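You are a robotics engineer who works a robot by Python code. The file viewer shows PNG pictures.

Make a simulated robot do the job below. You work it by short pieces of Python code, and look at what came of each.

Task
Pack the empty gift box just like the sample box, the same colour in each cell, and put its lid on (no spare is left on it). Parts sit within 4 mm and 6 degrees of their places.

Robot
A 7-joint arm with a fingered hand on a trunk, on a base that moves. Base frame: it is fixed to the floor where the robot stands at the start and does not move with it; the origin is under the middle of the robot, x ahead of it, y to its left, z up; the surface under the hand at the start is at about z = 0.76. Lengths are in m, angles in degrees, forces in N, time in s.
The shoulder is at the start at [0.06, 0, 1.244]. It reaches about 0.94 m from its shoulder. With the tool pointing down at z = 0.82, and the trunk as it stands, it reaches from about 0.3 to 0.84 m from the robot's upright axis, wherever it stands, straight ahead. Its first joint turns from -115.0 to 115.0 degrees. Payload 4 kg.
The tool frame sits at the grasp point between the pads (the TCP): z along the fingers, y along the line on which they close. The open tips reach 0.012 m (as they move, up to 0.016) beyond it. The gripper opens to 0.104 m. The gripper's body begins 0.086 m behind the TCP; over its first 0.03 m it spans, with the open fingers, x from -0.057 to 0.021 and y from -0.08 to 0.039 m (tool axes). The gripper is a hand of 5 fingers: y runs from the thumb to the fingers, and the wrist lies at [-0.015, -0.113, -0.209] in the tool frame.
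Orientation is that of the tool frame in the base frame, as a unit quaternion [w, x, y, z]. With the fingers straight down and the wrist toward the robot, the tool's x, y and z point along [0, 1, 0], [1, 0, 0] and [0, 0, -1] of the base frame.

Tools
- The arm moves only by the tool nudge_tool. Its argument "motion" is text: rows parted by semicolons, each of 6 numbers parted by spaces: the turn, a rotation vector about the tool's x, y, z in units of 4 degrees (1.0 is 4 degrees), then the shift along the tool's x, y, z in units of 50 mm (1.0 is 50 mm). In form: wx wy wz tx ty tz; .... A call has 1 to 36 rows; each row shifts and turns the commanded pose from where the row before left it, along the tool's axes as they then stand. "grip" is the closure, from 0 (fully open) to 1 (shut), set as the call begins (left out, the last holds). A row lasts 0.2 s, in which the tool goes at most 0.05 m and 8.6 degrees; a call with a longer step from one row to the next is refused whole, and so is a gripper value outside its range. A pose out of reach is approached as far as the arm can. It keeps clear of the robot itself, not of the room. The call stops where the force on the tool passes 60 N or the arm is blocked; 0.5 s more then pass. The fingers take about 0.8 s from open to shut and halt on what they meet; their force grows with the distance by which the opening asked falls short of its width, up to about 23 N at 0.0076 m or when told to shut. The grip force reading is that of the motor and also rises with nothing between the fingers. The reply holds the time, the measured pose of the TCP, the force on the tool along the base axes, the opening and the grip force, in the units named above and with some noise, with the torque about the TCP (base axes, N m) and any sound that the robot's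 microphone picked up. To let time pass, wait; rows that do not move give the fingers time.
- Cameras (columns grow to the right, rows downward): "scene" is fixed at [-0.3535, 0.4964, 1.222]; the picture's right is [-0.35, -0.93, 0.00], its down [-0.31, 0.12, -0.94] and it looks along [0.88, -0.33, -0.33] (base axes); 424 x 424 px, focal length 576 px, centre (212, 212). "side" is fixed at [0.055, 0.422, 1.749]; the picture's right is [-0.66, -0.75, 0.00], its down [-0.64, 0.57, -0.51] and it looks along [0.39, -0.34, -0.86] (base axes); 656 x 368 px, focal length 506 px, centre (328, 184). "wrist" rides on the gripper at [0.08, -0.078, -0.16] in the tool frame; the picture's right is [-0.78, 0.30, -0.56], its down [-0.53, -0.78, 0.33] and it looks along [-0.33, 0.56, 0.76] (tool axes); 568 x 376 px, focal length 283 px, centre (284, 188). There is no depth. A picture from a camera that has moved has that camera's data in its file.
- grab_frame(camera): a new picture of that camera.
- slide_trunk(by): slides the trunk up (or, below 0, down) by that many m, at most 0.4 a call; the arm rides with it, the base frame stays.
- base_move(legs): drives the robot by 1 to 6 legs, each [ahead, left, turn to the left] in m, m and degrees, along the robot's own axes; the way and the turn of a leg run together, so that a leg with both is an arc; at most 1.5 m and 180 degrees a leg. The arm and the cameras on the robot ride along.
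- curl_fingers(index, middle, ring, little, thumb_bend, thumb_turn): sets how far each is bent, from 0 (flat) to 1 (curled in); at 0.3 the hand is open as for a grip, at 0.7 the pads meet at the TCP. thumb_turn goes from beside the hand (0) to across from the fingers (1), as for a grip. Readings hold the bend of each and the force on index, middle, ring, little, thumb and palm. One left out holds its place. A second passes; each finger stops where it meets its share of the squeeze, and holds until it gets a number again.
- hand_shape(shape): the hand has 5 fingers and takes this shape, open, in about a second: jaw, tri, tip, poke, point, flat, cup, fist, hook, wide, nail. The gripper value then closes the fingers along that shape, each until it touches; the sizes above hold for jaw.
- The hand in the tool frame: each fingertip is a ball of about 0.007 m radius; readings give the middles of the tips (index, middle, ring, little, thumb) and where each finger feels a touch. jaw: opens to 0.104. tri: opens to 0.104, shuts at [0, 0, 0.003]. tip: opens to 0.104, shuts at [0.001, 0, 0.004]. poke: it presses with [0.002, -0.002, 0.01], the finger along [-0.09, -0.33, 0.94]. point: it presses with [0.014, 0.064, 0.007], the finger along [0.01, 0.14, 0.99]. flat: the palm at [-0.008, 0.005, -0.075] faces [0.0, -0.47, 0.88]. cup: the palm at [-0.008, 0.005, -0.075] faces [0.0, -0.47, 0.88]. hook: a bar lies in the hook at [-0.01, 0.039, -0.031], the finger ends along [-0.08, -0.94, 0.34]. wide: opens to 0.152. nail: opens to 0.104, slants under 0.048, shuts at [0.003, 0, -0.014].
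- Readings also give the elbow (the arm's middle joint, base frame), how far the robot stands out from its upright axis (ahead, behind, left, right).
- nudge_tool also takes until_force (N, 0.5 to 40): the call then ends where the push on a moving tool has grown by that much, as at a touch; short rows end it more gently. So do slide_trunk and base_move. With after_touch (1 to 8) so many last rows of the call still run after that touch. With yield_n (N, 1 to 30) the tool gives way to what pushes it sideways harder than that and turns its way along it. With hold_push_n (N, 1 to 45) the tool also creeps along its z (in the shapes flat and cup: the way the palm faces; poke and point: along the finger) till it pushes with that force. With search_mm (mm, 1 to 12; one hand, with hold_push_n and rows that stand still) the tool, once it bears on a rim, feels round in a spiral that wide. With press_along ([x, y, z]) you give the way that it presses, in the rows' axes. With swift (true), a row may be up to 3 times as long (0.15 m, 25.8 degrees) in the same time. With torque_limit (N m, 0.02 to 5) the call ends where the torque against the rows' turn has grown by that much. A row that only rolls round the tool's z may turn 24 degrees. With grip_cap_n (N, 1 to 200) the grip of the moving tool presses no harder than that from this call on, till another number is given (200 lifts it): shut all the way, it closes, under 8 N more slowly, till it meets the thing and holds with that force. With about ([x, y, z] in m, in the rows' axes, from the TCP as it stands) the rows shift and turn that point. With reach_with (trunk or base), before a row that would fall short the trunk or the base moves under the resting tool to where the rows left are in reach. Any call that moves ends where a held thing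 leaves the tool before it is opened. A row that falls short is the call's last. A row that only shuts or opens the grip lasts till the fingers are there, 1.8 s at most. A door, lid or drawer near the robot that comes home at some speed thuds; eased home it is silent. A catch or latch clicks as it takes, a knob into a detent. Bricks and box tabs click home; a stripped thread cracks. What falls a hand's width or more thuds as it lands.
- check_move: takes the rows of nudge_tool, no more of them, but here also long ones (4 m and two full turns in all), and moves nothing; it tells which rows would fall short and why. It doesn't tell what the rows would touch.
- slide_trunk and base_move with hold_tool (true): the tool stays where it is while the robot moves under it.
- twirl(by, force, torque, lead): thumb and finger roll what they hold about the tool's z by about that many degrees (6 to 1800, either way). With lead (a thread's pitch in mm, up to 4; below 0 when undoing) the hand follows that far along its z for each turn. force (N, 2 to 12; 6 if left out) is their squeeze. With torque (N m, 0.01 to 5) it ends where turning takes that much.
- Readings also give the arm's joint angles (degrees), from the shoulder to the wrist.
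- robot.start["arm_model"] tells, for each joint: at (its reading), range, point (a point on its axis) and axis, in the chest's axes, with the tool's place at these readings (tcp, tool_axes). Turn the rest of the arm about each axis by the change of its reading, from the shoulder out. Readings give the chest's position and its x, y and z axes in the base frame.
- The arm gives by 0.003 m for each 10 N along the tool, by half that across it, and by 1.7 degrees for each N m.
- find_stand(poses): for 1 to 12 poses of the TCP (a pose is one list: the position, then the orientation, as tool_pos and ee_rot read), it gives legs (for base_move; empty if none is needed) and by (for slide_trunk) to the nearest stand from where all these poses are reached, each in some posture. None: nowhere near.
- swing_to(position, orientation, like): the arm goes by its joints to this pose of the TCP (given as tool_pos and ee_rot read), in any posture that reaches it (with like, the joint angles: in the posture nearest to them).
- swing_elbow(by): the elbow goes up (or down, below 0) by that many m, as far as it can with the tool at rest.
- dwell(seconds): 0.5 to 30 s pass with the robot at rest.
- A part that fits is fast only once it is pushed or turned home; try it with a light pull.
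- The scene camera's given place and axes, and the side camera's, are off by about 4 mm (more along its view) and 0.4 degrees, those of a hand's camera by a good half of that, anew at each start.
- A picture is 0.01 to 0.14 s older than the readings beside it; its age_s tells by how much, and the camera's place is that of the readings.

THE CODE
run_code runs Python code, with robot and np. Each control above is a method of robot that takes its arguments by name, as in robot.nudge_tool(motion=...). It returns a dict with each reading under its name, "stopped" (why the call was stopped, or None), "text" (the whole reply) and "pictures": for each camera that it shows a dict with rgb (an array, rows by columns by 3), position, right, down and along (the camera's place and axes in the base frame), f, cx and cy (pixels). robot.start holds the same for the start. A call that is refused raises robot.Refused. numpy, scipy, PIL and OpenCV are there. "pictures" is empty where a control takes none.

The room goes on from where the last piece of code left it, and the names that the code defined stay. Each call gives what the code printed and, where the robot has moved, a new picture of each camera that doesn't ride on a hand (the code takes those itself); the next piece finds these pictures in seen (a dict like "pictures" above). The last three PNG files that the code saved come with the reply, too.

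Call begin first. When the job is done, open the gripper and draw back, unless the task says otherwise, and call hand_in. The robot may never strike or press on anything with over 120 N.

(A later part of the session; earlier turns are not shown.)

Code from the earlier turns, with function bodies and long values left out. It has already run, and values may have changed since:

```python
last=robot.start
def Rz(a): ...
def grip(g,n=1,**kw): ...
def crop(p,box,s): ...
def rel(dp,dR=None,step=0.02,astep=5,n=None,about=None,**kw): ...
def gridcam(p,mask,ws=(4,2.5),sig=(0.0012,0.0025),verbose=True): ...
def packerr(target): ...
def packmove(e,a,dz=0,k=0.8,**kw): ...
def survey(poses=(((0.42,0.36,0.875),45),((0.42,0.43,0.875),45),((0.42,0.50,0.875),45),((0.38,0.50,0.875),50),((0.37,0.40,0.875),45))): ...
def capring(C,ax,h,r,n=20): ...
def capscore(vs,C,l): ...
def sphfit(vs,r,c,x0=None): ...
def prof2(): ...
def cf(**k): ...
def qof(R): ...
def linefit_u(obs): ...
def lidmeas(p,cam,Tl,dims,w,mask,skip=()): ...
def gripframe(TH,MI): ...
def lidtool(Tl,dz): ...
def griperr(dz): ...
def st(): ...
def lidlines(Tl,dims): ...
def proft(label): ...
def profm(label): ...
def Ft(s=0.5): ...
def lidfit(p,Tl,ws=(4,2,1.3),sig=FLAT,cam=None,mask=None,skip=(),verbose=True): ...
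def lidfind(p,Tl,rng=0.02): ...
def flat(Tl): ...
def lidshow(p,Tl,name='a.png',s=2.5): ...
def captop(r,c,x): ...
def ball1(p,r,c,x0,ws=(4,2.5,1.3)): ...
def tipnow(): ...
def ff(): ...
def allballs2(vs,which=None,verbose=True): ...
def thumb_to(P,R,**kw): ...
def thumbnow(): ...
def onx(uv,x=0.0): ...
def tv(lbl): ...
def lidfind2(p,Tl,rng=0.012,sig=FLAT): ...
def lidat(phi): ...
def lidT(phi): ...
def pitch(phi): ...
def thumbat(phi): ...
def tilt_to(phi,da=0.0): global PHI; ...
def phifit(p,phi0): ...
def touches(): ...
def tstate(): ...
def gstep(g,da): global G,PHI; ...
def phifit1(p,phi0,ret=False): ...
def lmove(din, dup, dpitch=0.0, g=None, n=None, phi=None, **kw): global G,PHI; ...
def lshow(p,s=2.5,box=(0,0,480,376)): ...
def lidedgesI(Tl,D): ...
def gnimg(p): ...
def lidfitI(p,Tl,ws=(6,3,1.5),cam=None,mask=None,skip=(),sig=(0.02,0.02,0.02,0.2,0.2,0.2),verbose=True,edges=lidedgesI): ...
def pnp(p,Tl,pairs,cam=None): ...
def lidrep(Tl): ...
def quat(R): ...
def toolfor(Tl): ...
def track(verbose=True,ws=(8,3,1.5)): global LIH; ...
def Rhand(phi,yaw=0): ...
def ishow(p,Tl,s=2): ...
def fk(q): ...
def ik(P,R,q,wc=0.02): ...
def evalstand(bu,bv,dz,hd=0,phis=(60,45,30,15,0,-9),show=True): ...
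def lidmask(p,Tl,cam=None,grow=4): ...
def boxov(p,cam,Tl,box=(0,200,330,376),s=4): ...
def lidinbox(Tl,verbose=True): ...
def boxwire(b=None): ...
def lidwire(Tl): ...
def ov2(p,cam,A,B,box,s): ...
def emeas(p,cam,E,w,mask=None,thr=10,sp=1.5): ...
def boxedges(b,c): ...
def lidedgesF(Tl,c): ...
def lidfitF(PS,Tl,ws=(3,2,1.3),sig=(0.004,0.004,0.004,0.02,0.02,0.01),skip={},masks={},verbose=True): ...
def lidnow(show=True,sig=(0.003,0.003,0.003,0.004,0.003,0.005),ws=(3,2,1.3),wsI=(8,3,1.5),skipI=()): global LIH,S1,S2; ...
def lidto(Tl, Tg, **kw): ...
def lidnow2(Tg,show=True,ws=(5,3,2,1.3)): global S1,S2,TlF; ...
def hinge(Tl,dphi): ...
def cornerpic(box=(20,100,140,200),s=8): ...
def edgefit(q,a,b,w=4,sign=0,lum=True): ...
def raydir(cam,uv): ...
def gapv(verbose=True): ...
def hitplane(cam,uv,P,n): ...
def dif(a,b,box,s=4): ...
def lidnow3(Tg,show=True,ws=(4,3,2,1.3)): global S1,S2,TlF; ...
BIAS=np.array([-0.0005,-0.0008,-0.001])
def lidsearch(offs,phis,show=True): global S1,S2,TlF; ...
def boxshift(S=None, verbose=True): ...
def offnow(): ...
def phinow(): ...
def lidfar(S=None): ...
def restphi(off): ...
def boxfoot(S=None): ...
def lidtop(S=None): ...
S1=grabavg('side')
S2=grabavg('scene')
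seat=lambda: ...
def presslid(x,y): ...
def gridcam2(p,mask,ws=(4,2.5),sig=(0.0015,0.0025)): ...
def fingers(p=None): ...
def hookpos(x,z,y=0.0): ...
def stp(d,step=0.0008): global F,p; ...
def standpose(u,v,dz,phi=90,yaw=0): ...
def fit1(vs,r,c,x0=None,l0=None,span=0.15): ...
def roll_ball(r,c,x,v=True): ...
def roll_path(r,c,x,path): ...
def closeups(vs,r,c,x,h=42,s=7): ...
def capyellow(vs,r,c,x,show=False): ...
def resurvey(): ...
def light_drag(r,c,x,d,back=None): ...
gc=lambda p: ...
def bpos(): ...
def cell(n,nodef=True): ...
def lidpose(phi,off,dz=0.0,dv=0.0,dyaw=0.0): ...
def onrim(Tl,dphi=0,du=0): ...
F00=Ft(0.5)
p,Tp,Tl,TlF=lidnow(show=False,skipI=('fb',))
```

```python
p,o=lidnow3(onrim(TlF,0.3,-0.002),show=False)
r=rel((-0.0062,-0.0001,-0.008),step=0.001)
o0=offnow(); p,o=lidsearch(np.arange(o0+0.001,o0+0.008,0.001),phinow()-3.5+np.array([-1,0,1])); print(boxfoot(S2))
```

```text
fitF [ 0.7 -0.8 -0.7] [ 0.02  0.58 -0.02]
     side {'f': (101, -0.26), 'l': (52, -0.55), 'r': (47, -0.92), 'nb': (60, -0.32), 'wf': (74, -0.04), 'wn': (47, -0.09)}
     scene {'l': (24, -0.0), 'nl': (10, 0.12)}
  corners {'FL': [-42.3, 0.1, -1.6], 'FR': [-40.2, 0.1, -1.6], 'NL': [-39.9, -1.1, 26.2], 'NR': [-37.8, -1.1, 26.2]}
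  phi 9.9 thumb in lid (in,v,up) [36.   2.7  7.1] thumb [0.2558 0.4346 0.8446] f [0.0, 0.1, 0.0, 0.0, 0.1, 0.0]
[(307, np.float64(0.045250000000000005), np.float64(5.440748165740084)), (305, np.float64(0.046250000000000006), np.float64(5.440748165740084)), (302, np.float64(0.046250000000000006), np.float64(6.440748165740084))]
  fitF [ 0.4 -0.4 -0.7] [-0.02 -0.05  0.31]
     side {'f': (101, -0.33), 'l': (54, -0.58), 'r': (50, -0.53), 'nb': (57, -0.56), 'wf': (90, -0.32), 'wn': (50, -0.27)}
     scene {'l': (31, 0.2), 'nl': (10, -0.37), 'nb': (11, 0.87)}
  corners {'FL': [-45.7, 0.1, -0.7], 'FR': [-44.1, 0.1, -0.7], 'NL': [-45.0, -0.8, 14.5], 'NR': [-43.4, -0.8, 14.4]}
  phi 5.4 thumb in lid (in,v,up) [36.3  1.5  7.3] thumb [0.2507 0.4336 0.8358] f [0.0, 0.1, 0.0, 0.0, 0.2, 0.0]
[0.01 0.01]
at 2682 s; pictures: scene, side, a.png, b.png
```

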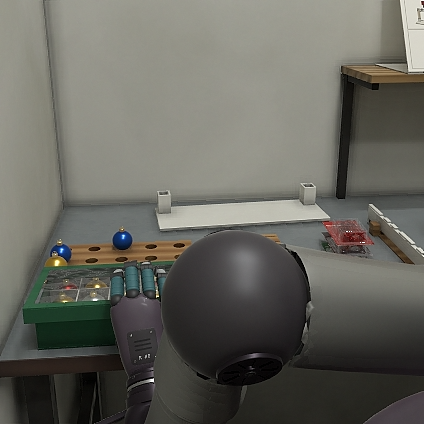

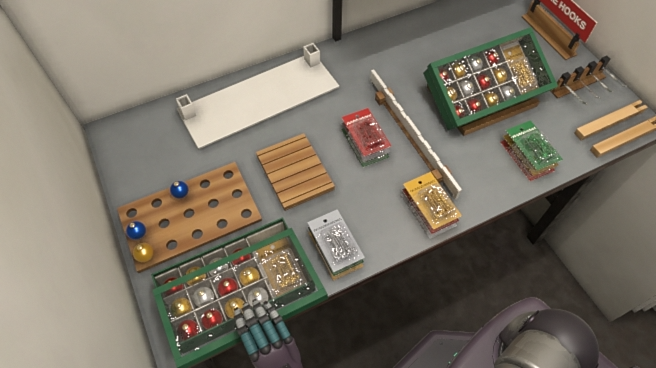

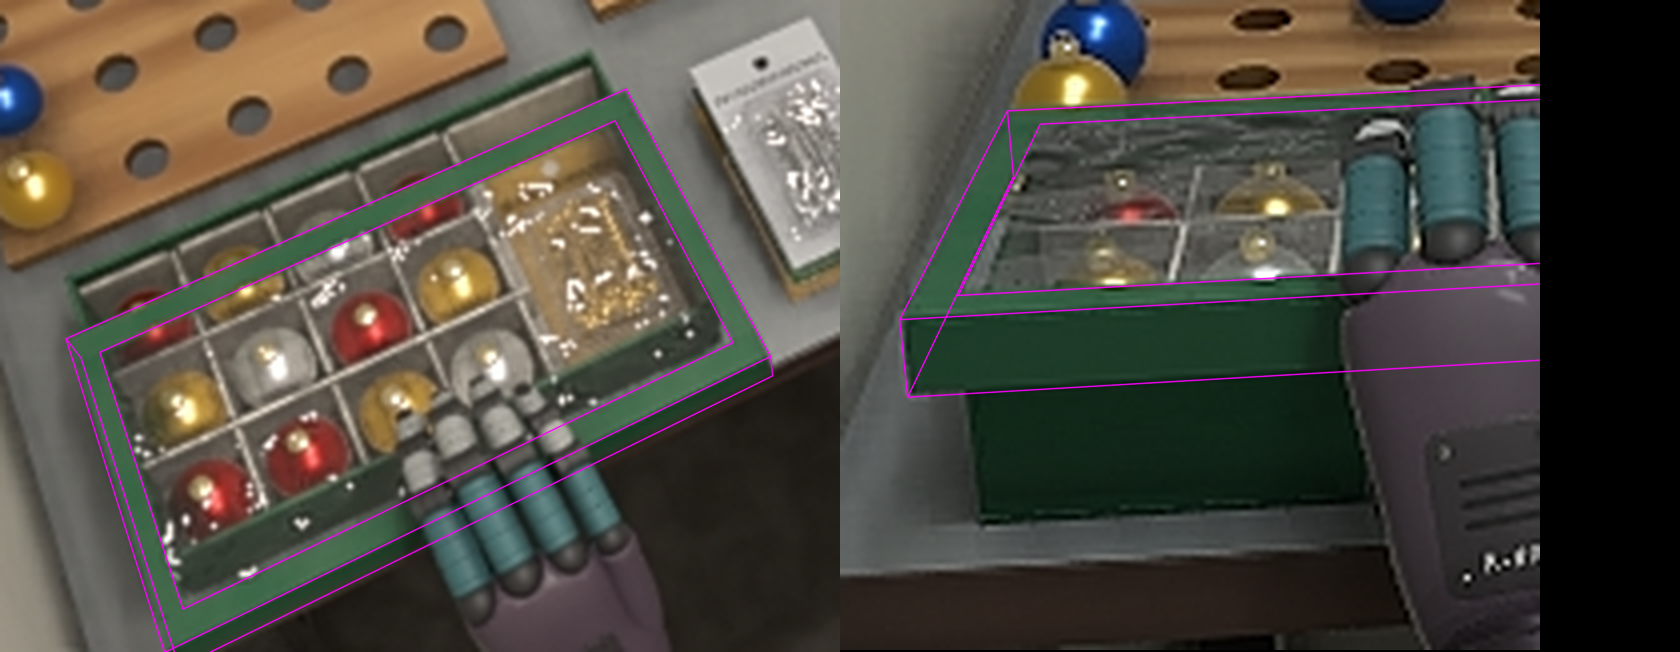

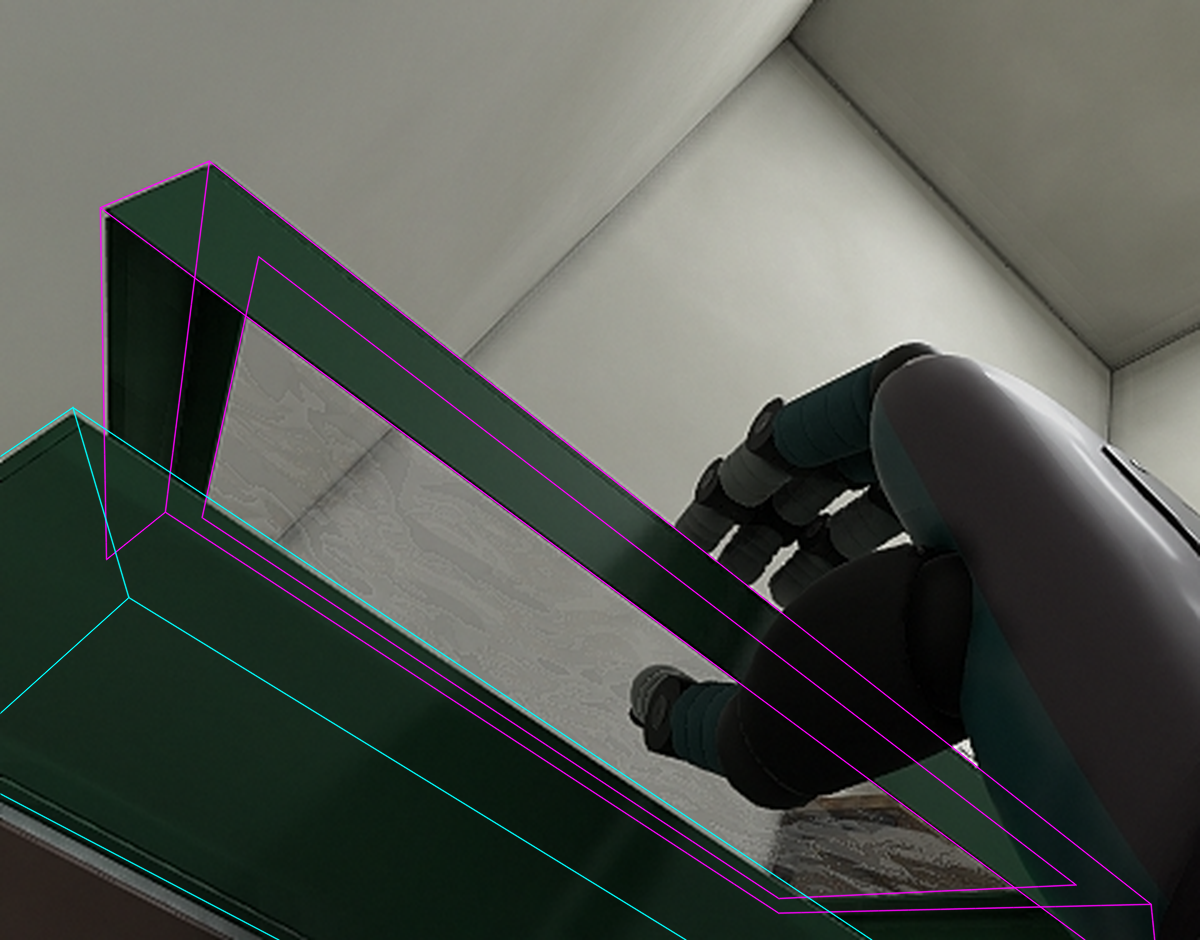

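```python
def lower(d,show=False):
    global p,o
    o0=offnow(); ph=phinow()+np.degrees(d[2]/0.126)
    rel(d,step=0.0009)
    p,o=lidsearch(np.arange(o0-d[0]-0.003,o0-d[0]+0.0021,0.001),ph+np.array([-0.7,0,0.7,1.5]),show=show); print(boxfoot(S2))
lower((-0.0005,0.0007,-0.008))
lower((0,0,-0.004),True)
```

```text
[(297, np.float64(0.046400000000000004), np.float64(2.4498251657029186)), (296, np.float64(0.046400000000000004), np.float64(1.7498251657029185)), (290, np.float64(0.047400000000000005), np.float64(3.2498251657029185))]
  fitF [-0.3 -0.1 -0.6] [-0.01 -0.08  0.24]
     side {'f': (93, -0.29), 'l': (55, -0.44), 'r': (51, -0.62), 'nb': (50, 0.12), 'wf': (92, -0.38), 'wn': (50, 0.14)}
     scene {'l': (34, 0.11), 'nl': (10, -0.36), 'nb': (7, 0.85)}
  corners {'FL': [-47.3, 0.2, -0.4], 'FR': [-46.1, 0.2, -0.4], 'NL': [-47.1, -0.5, 6.2], 'NR': [-45.9, -0.5, 6.2]}
  phi 2.4 thumb in lid (in,v,up) [37.3  2.   4.3] thumb [0.2489 0.4344 0.8265] f [0.1, 0.0, 0.0, 0.0, 0.1, 0.0]
[-0.05 -0.24]
[(292, np.float64(0.046700000000000005), np.float64(1.255376576597851)), (291, np.float64(0.045700000000000005), np.float64(0.5553765765978511)), (291, np.float64(0.045700000000000005), np.float64(-0.14462342340214884))]
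  fitF [ 0.1 -0.1 -0.4] [-0.    0.14  0.27]
     side {'f': (91, -0.4), 'l': (55, -0.36), 'r': (52, -0.61), 'nb': (50, 0.13), 'wf': (93, -0.33), 'wn': (50, 0.14)}
     scene {'l': (36, 0.07), 'nl': (9, -0.27)}
  corners {'FL': [-47.4, 0.2, -0.6], 'FR': [-46.0, 0.2, -0.6], 'NL': [-47.3, -0.5, 3.3], 'NR': [-46.0, -0.5, 3.3]}
  phi 1.4 thumb in lid (in,v,up) [38.4  2.3  4.6] thumb [0.2499 0.4347 0.8245] f [0.0, 0.0, 0.1, 0.1, 0.1, 0.0]
[-0.04 -0.19]
at 2687 s; pictures: scene, side, a.png, b.png
```

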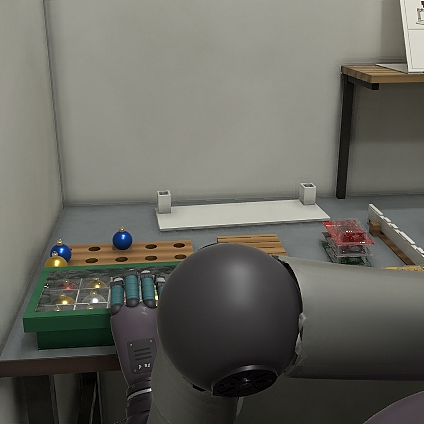

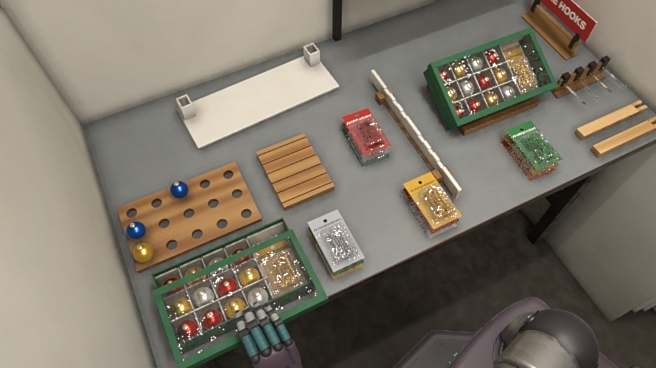

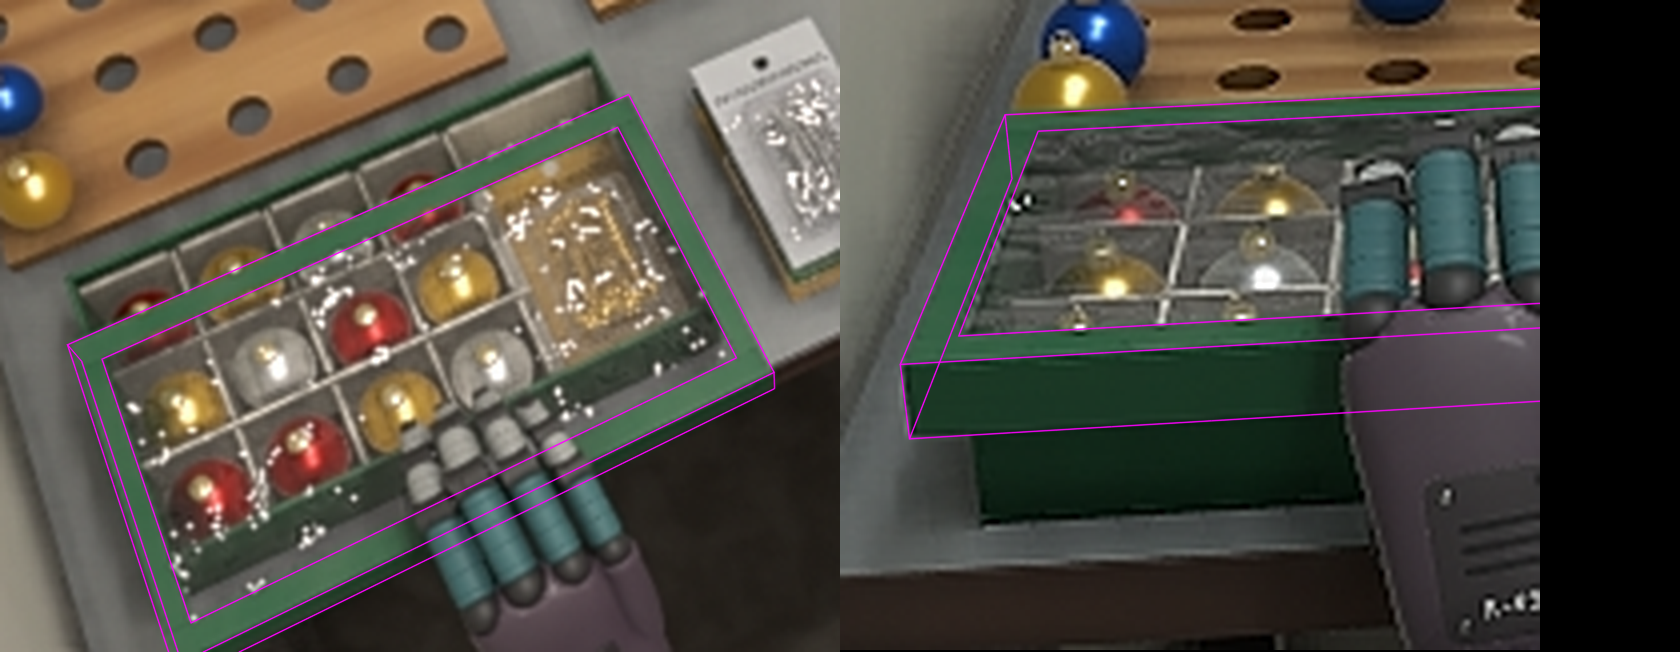

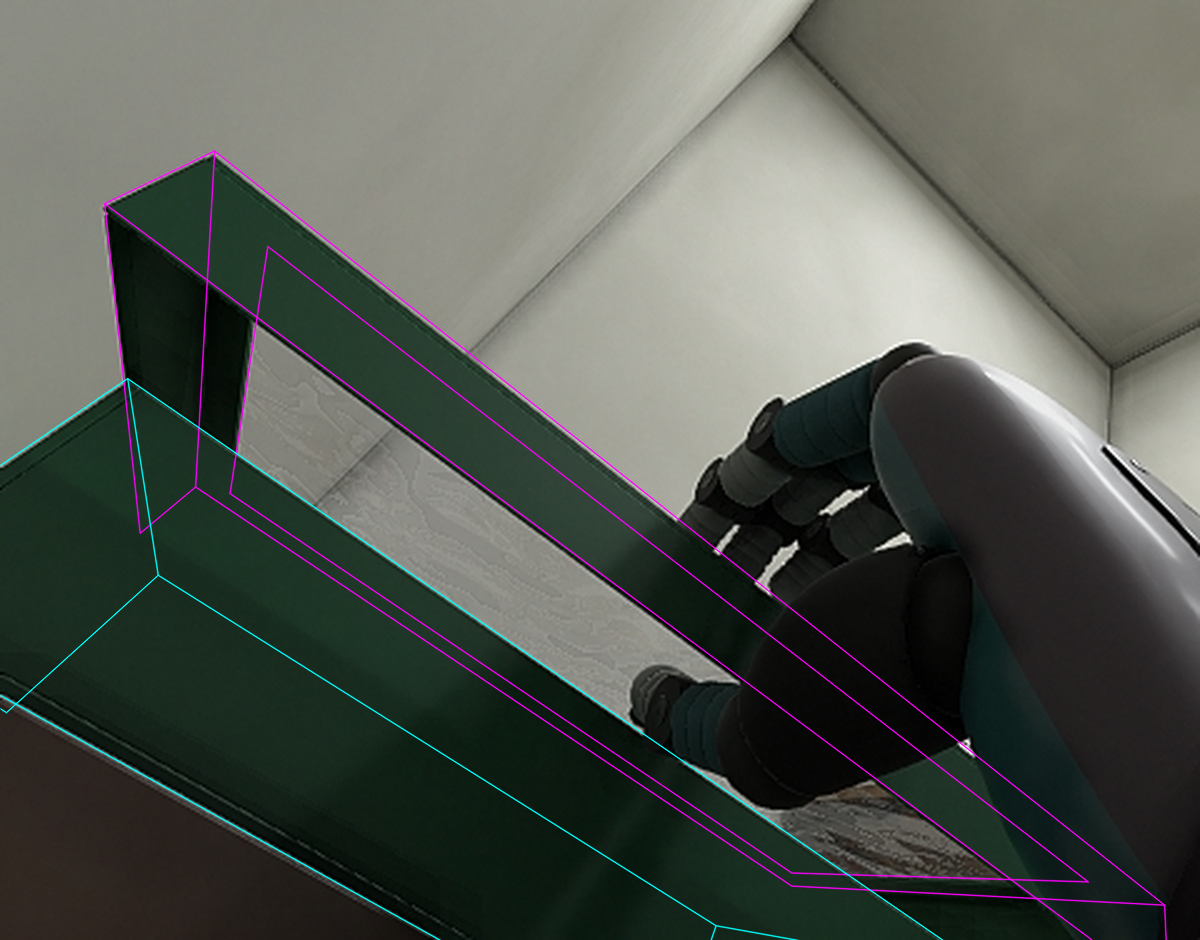

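```python
lower((0.0003,0.0002,-0.005))
lower((0.0003,0,-0.005),True)
```

```text
[(294, np.float64(0.046400000000000004), np.float64(-0.8797311364821996)), (290, np.float64(0.046400000000000004), np.float64(-1.5797311364821995)), (289, np.float64(0.047400000000000005), np.float64(-0.17973113648219963))]
  fitF [ 0.2  0.1 -0.6] [-0.02  0.18  0.29]
     side {'f': (87, -0.46), 'l': (55, -0.36), 'r': (52, -0.39), 'nb': (48, 0.02), 'wf': (91, -0.28), 'wn': (50, 0.15)}
     scene {'l': (38, 0.12), 'nl': (9, -0.42), 'nb': (10, 0.5)}
  corners {'FL': [-47.0, 0.5, -0.9], 'FR': [-45.5, 0.5, -0.8], 'NL': [-47.0, -0.3, -2.8], 'NR': [-45.5, -0.3, -2.7]}
  phi -0.7 thumb in lid (in,v,up) [39.   1.5  3.4] thumb [0.2507 0.4341 0.8186] f [0.0, 0.0, 0.0, 0.0, 0.0, 0.0]
[-0.03 -0.14]
[(282, np.float64(0.04695), np.float64(-2.274167632942248)), (282, np.float64(0.04595), np.float64(-2.974167632942248)), (279, np.float64(0.04695), np.float64(-1.474167632942248))]
  fitF [ 0.4 -0.1 -0.6] [-0.02  0.04  0.31]
     side {'f': (92, -0.44), 'l': (54, -0.3), 'r': (53, -0.49), 'nb': (47, 0.08), 'wf': (93, -0.25), 'wn': (49, 0.12)}
     scene {'l': (40, 0.06), 'nl': (9, -0.41), 'nb': (6, 0.97)}
  corners {'FL': [-47.3, 0.3, -0.7], 'FR': [-45.7, 0.3, -0.6], 'NL': [-47.2, -0.5, -7.0], 'NR': [-45.6, -0.5, -6.8]}
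  phi -2.2 thumb in lid (in,v,up) [39.4  2.2  2.8] thumb [0.2509 0.4346 0.8149] f [0.1, 0.1, 0.0, 0.1, 0.0, 0.0]
[-0.09 -0.17]
at 2691 s; pictures: scene, side, a.png, b.png
```

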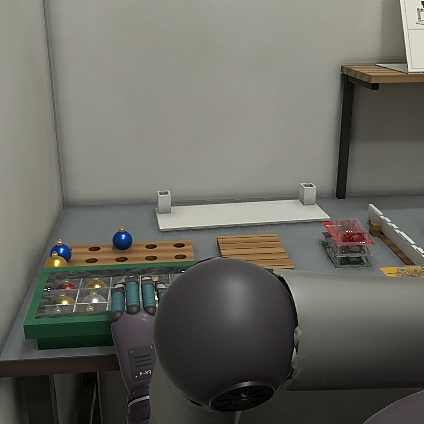

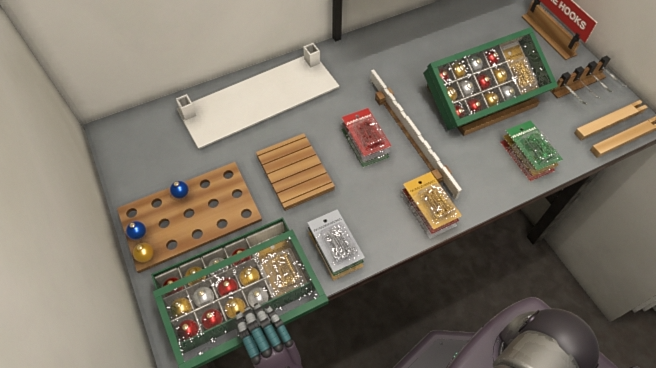

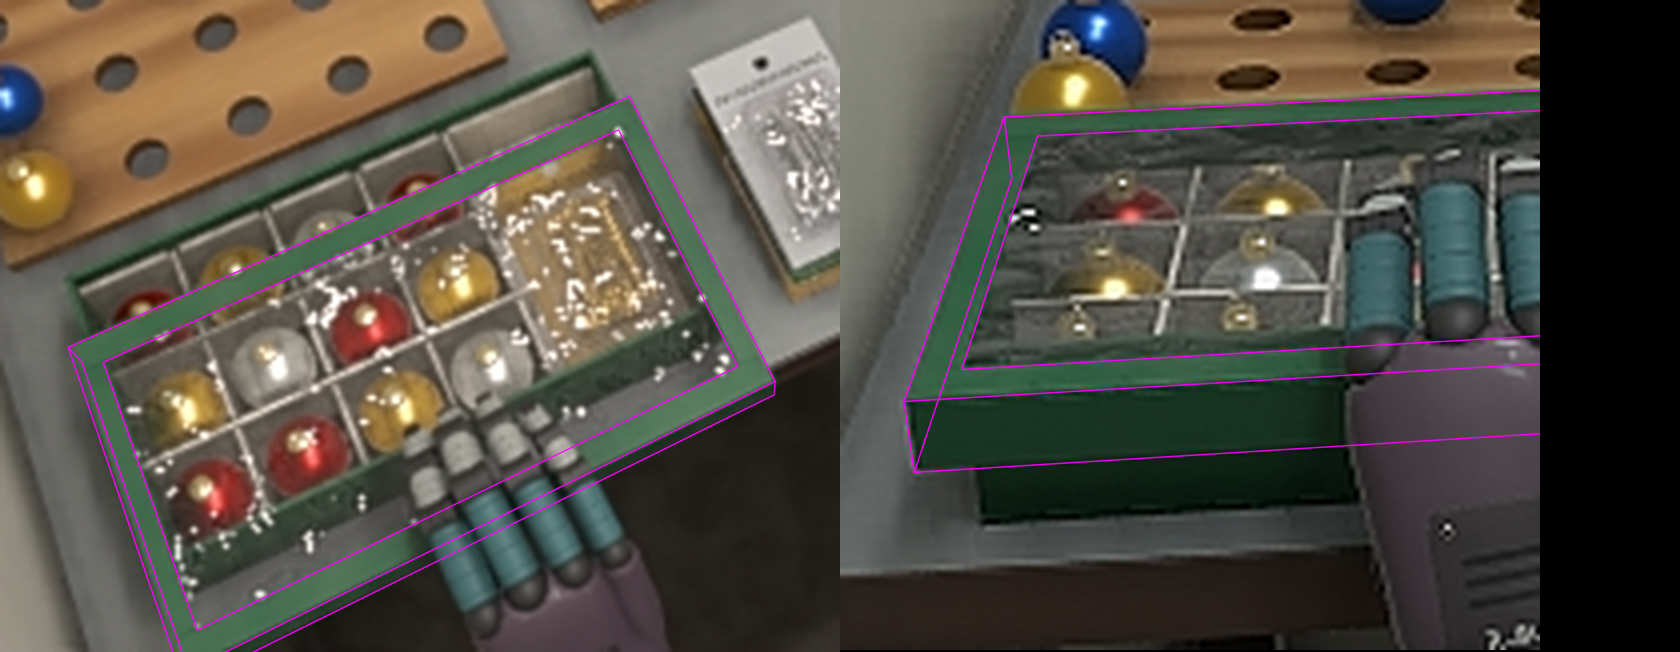

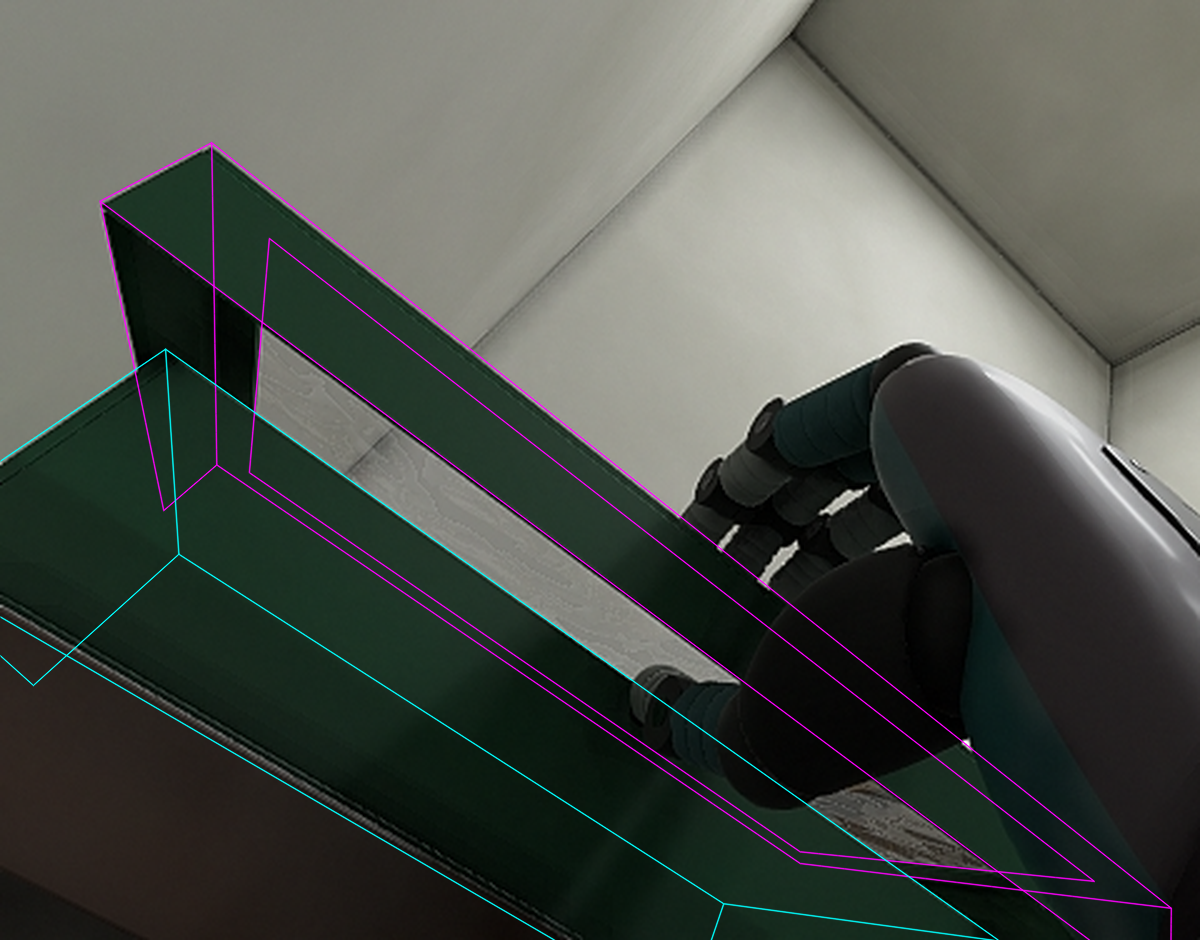

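```python
lower((0.0002,0.0001,-0.010))
p,Tp,t=thumbnow(); print([(Tp[0]+BIAS+Tp[1]@np.array(f)).round(4) for f in last['fingertips'][:4]],last['joint angles'])
lower((0.0,0,-0.009),True)
p,Tp,t=thumbnow(); print([(Tp[0]+BIAS+Tp[1]@np.array(f)).round(4) for f in last['fingertips'][:4]],last['joint angles'])
```

```text
[(303, np.float64(0.0463), np.float64(-7.476617419005906)), (302, np.float64(0.0473), np.float64(-6.076617419005905)), (302, np.float64(0.0463), np.float64(-6.776617419005905))]
  fitF [-0.1  0.3 -0.3] [-0.01  0.23  0.2 ]
     side {'f': (91, -0.57), 'l': (54, -0.27), 'r': (53, -0.04), 'nb': (44, -0.06), 'wf': (94, -0.18), 'wn': (46, 0.4)}
     scene {'l': (45, 0.31), 'nl': (4, -0.64), 'nb': (12, 1.28)}
  corners {'FL': [-46.9, 0.6, -0.7], 'FR': [-45.9, 0.6, -0.6], 'NL': [-45.6, 0.0, -21.0], 'NR': [-44.6, 0.0, -20.9]}
  phi -7.3 thumb in lid (in,v,up) [37.6  1.8  3.9] thumb [0.2496 0.4347 0.8052] f [0.0, 0.0, 0.0, 0.0, 0.3, 0.0]
[-0.12 -0.47]
[array([0.2489, 0.446 , 0.8489]), array([0.2497, 0.4296, 0.8518]), array([0.2466, 0.413 , 0.8542]), array([0.2341, 0.3973, 0.8587])] [-89.5, 78.9, -31.5, 99.1, 89.1, -97.7, -13.0]
[(315, np.float64(0.0464), np.float64(-9.842996556477292)), (312, np.float64(0.0474), np.float64(-9.842996556477292)), (277, np.float64(0.0464), np.float64(-11.342996556477292))]
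  fitF [-0.6 -0.   0.2] [0.06 0.98 0.12]
     side {'f': (89, -0.57), 'l': (53, -0.23), 'r': (52, -0.25), 'nb': (41, 0.25), 'wf': (94, -0.22), 'wn': (48, 0.3)}
     scene {'l': (47, 0.03), 'nl': (8, -0.52), 'nb': (51, -0.11)}
  corners {'FL': [-47.5, 0.2, -1.2], 'FR': [-46.8, 0.2, -1.4], 'NL': [-45.6, -0.2, -26.0], 'NR': [-44.9, -0.2, -26.2]}
  phi -8.9 thumb in lid (in,v,up) [38.1  1.5 -1.7] thumb [0.2507 0.4341 0.7956] f [0.0, 0.0, 0.1, 0.0, 0.2, 0.1]
[ nan 0.06]
[array([0.25  , 0.4453, 0.8393]), array([0.2508, 0.4289, 0.8422]), array([0.2477, 0.4123, 0.8445]), array([0.2353, 0.3966, 0.849 ])] [-89.1, 80.1, -31.0, 98.2, 89.5, -98.0, -12.7]
at 2698 s; pictures: scene, side, a.png, b.png
```

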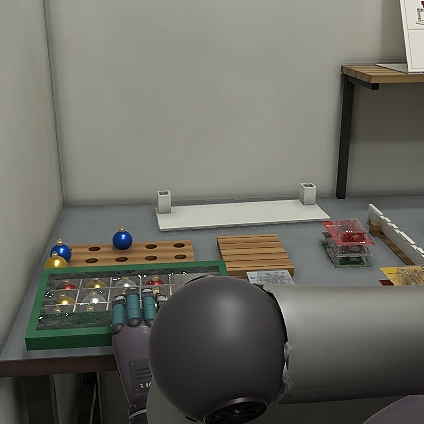

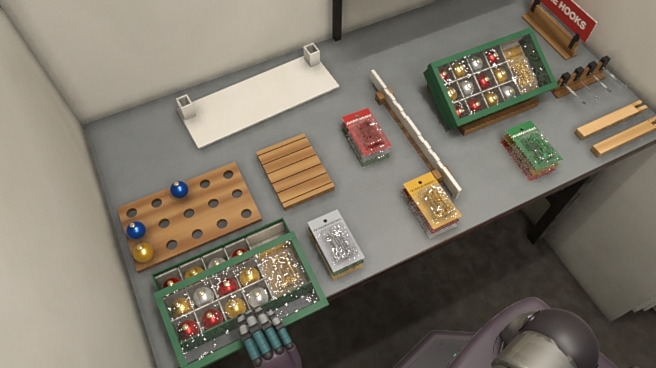

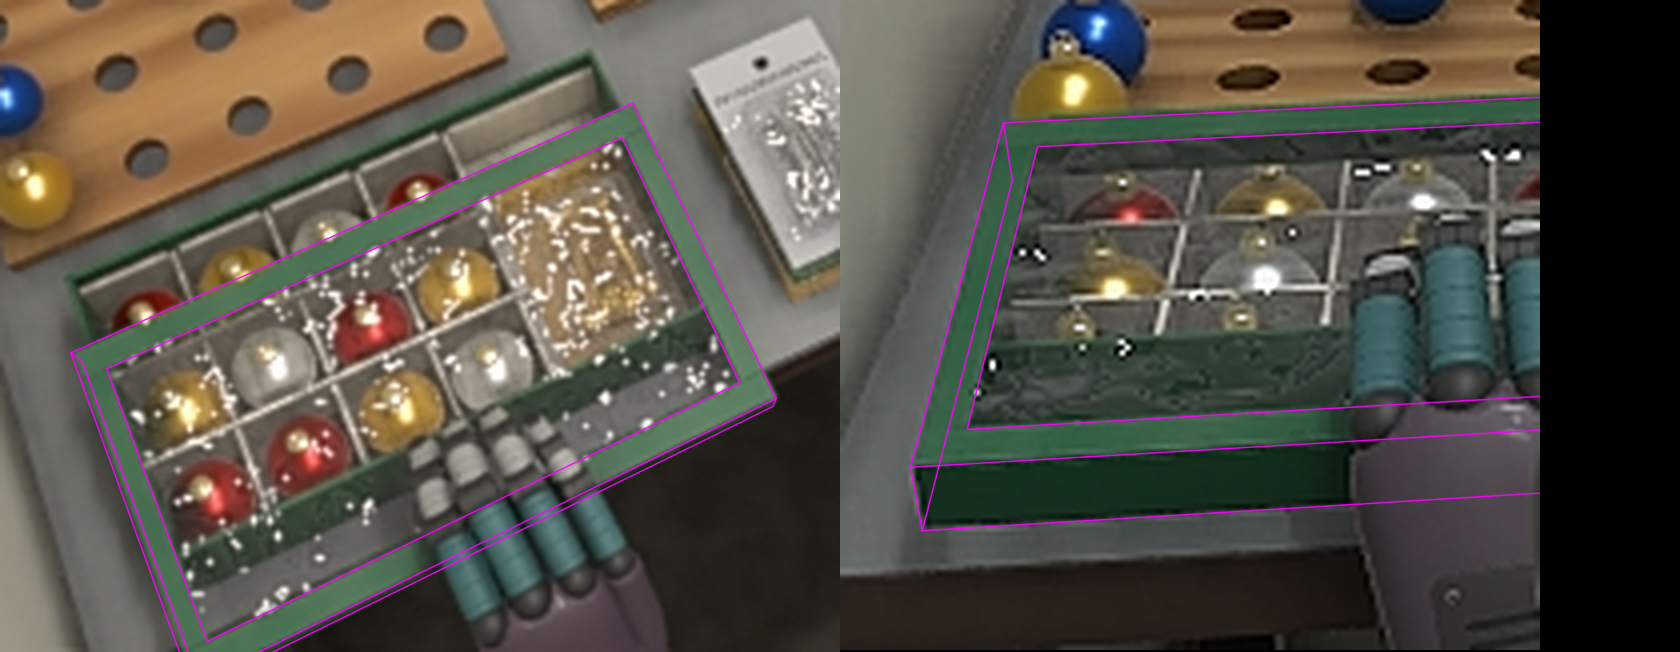

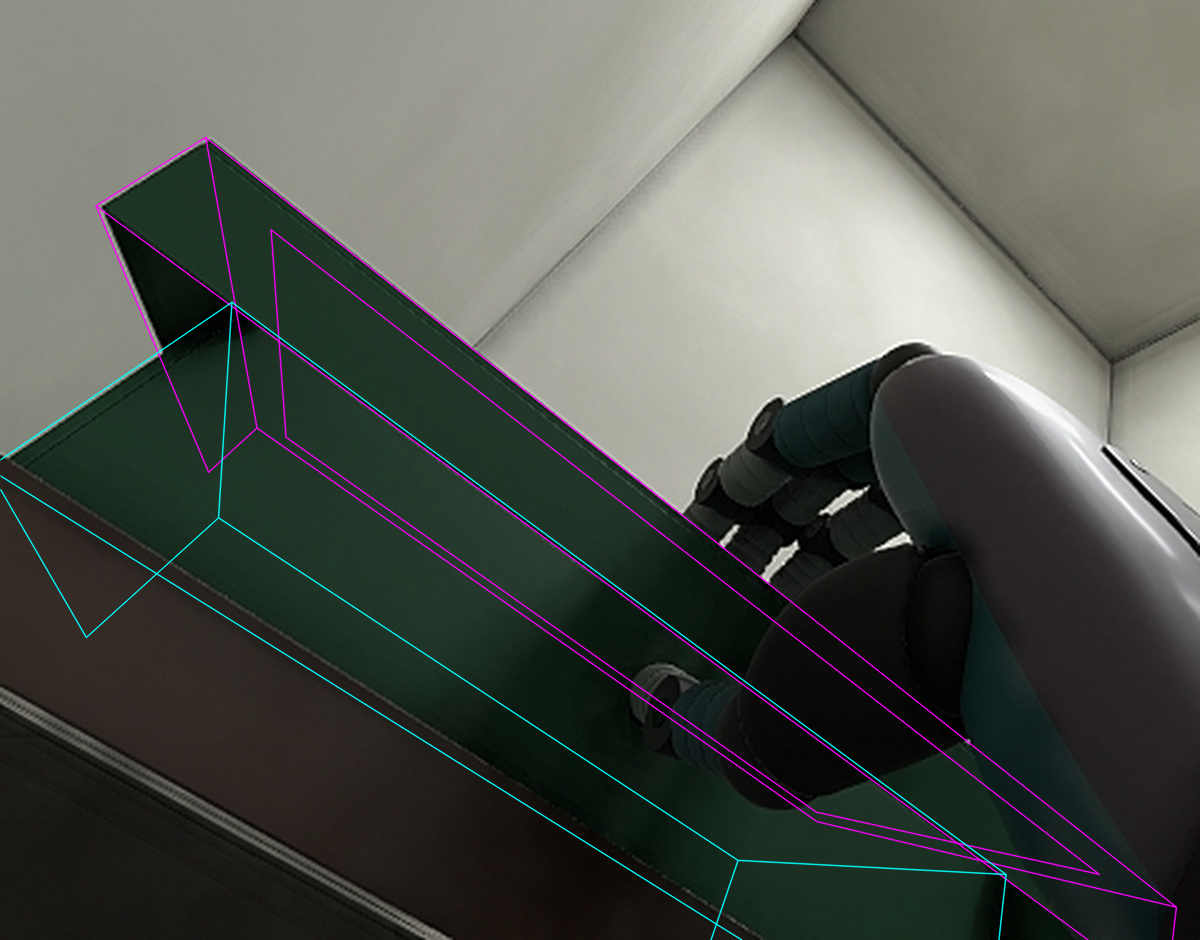

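```python
rel((0,0,-0.007),step=0.0009)
p,o=lidsearch(np.arange(0.044,0.051,0.001),(-11,-10.3,-9.6),show=False)
for g in (0.63,0.56,0.48):
    r=rel((-0.0004,0.0005,0),step=0.001,n=2,grip=g,grip_cap_n=200); p,Tp,t=thumbnow(); print(g,(t+BIAS).round(4),last['finger forces'])
p,o=lidsearch(np.arange(0.044,0.051,0.001),(-11,-10.3,-9.6)); s=boxshift(S1)
```

```text
[(330, np.float64(0.048), -10.3), (328, np.float64(0.049), -9.6), (328, np.float64(0.048), -11)]
  fitF [-0.2 -0.3 -0.5] [-0.01  0.11  0.18]
     side {'f': (95, -0.47), 'l': (53, -0.1), 'r': (53, -0.43), 'nb': (40, 0.22), 'wf': (94, -0.29), 'wn': (46, 0.42)}
     scene {'l': (48, -0.09), 'nl': (8, -0.44), 'nb': (50, 0.0)}
  corners {'FL': [-48.5, -0.1, -0.7], 'FR': [-47.7, -0.1, -0.5], 'NL': [-46.0, -0.6, -29.2], 'NR': [-45.1, -0.6, -29.0]}
  phi -10.2 thumb in lid (in,v,up) [37.4  1.6 -7.5] thumb [0.2506 0.4339 0.7876] f [0.0, 0.1, 0.0, 0.0, 0.0, 0.1]
0.63 [0.2508 0.4348 0.7847] [0.1, 0.0, 0.0, 0.0, 0.1, 0.0]
0.56 [0.2502 0.4327 0.7802] [0.0, 0.0, 0.1, 0.0, 0.1, 0.0]
0.48 [0.252  0.4339 0.7761] [0.0, 0.0, 0.0, 0.0, 0.0, 0.1]
[(331, np.float64(0.048), -10.3), (328, np.float64(0.049), -9.6), (327, np.float64(0.048), -11)]
  fitF [-0.2 -0.3 -0.4] [-0.01  0.08  0.18]
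     side {'f': (95, -0.44), 'l': (53, -0.12), 'r': (53, -0.42), 'nb': (41, 0.2), 'wf': (94, -0.28), 'wn': (43, 0.41)}
     scene {'l': (48, -0.09), 'nl': (8, -0.48), 'nb': (50, 0.0)}
  corners {'FL': [-48.5, -0.1, -0.7], 'FR': [-47.7, -0.1, -0.5], 'NL': [-46.0, -0.6, -29.2], 'NR': [-45.1, -0.6, -29.0]}
  phi -10.2 thumb in lid (in,v,up) [ 36.8   1.5 -19.1] thumb [0.2521 0.4338 0.7761] f [0.0, 0.0, 0.0, 0.0, 0.0, 0.0]
  box far rim shift mm [-0.03 -0.04]
at 2705 s; pictures: scene, side, a.png, b.png
```

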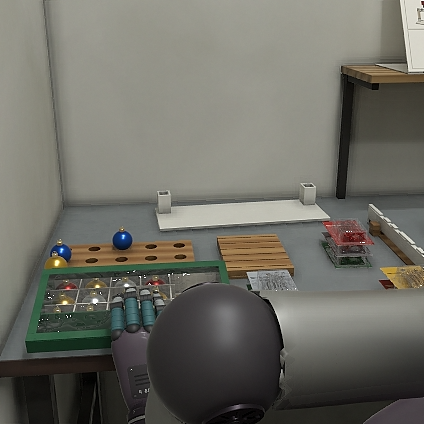

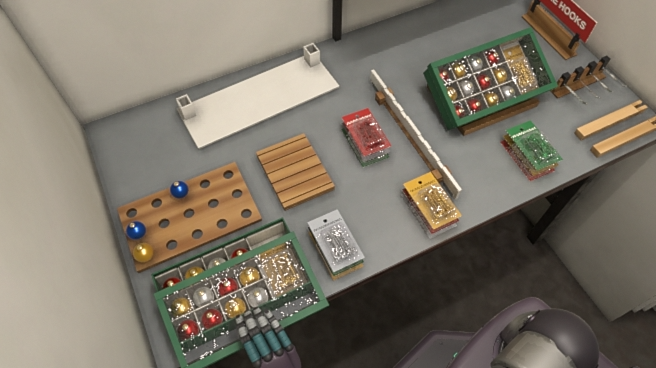

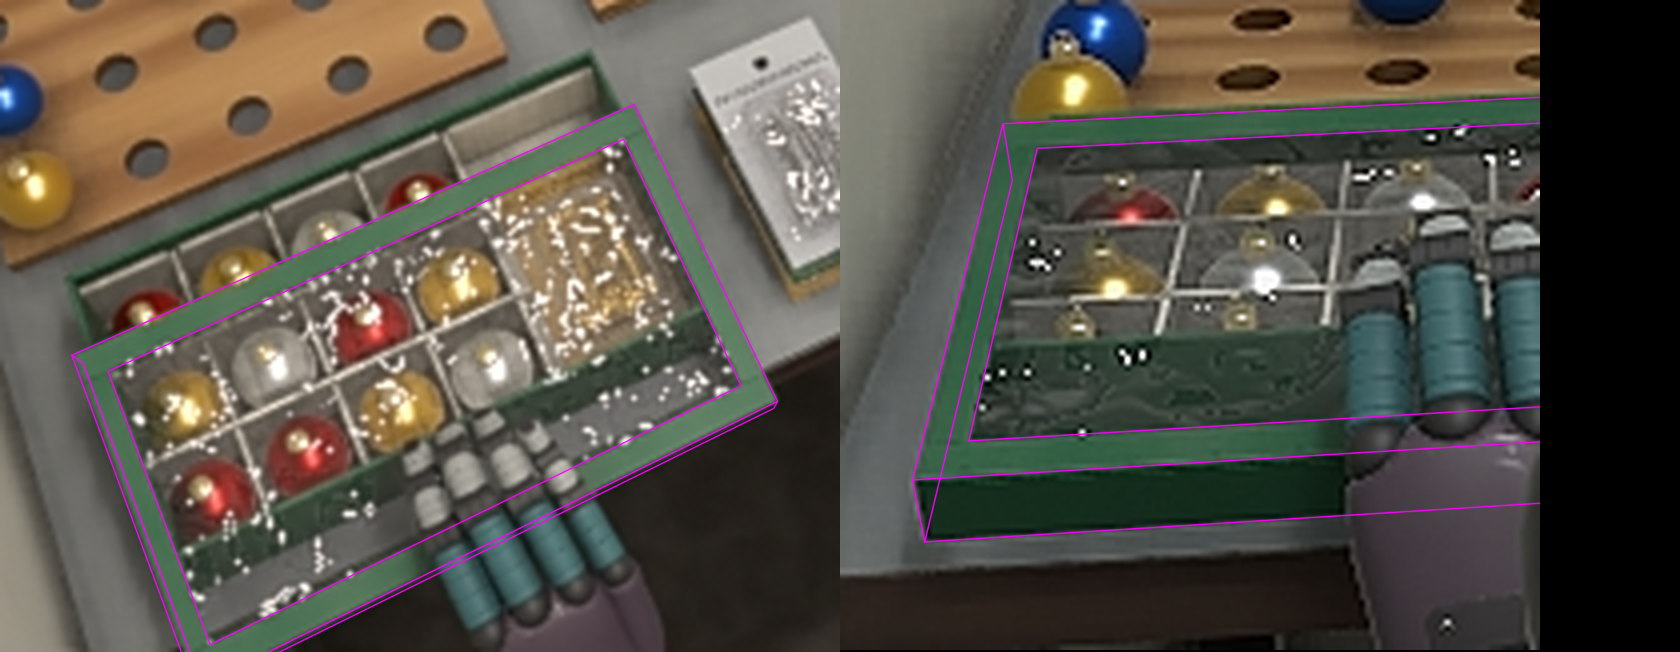

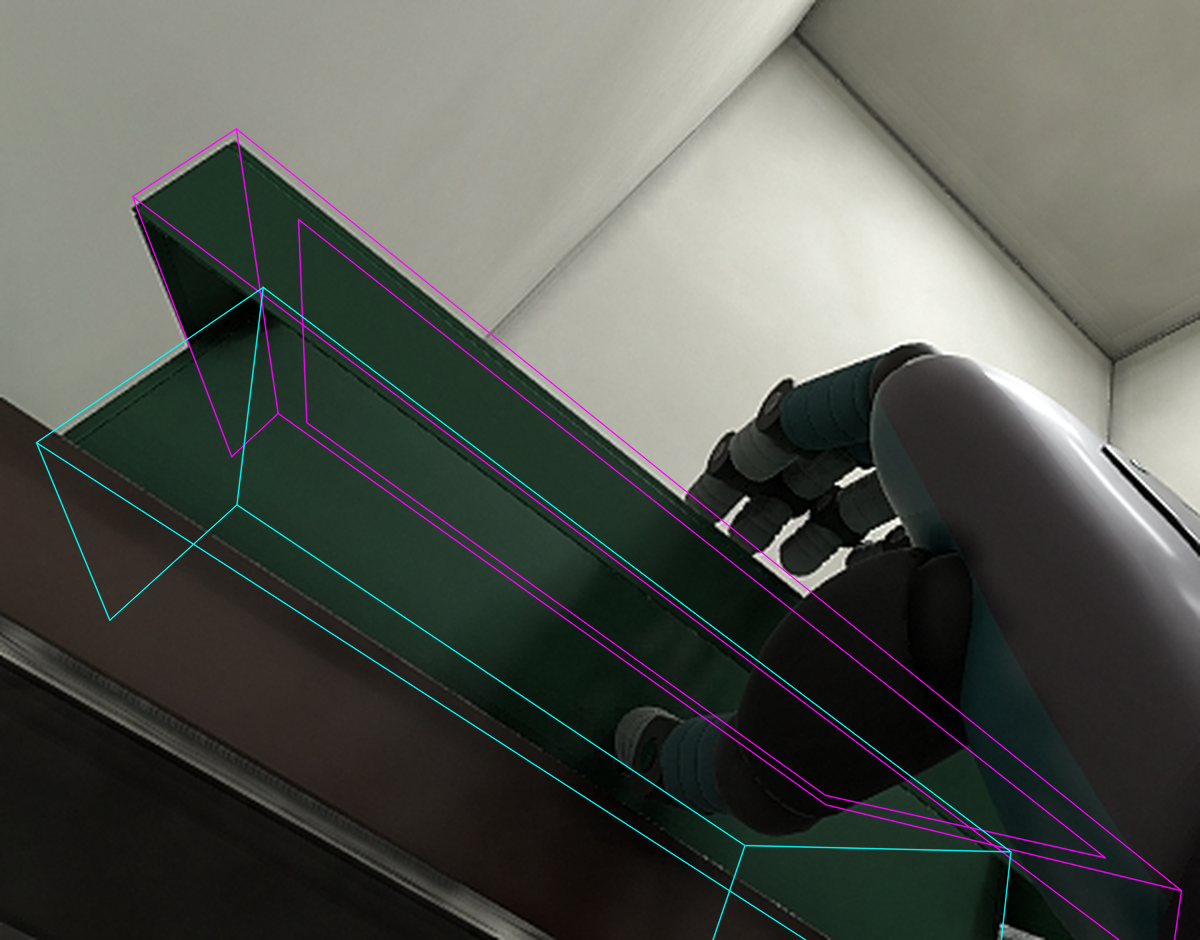

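```python
l0=lidfar(); print(l0)
for d in ((-0.008,0,-0.0005),(-0.008,0,-0.0005),(-0.008,0,-0.003),(-0.008,0,-0.003),(-0.008,0,0),(-0.008,0,0),(-0.008,0,0)):
    r=rel(d,step=0.002); l=lidfar(); p,Tp,t=thumbnow(); print((t+BIAS).round(4),(l-l0).round(2),last['finger forces'])
    if not np.all(np.abs(l-l0)<0.8): break
crop(p,(0,0,480,376),2).save('b.png')
```

```text
[-0.2377  0.1923]
[0.2426 0.4341 0.7753] [0. 0.] [0.1, 0.0, 0.0, 0.1, 0.0, 0.0]
[0.2356 0.4337 0.7766] [-0.01 -0.01] [0.0, 0.0, 0.0, 0.0, 0.0, 0.0]
[0.2269 0.4341 0.7726] [-0.03 -0.02] [0.0, 0.1, 0.0, 0.0, 0.0, 0.0]
[0.2197 0.4352 0.7696] [-0.03 -0.04] [0.0, 0.0, 0.0, 0.0, 0.1, 0.0]
[0.2117 0.4339 0.7695] [0.04 0.06] [0.1, 0.1, 0.0, 0.1, 0.0, 0.0]
[0.2034 0.4352 0.7698] [-0.02  0.01] [0.1, 0.1, 0.0, 0.0, 0.0, 0.0]
[0.1956 0.4354 0.7707] [0.09 0.04] [0.0, 0.1, 0.0, 0.0, 0.0, 0.0]
at 2718 s; pictures: scene, side, b.png
```

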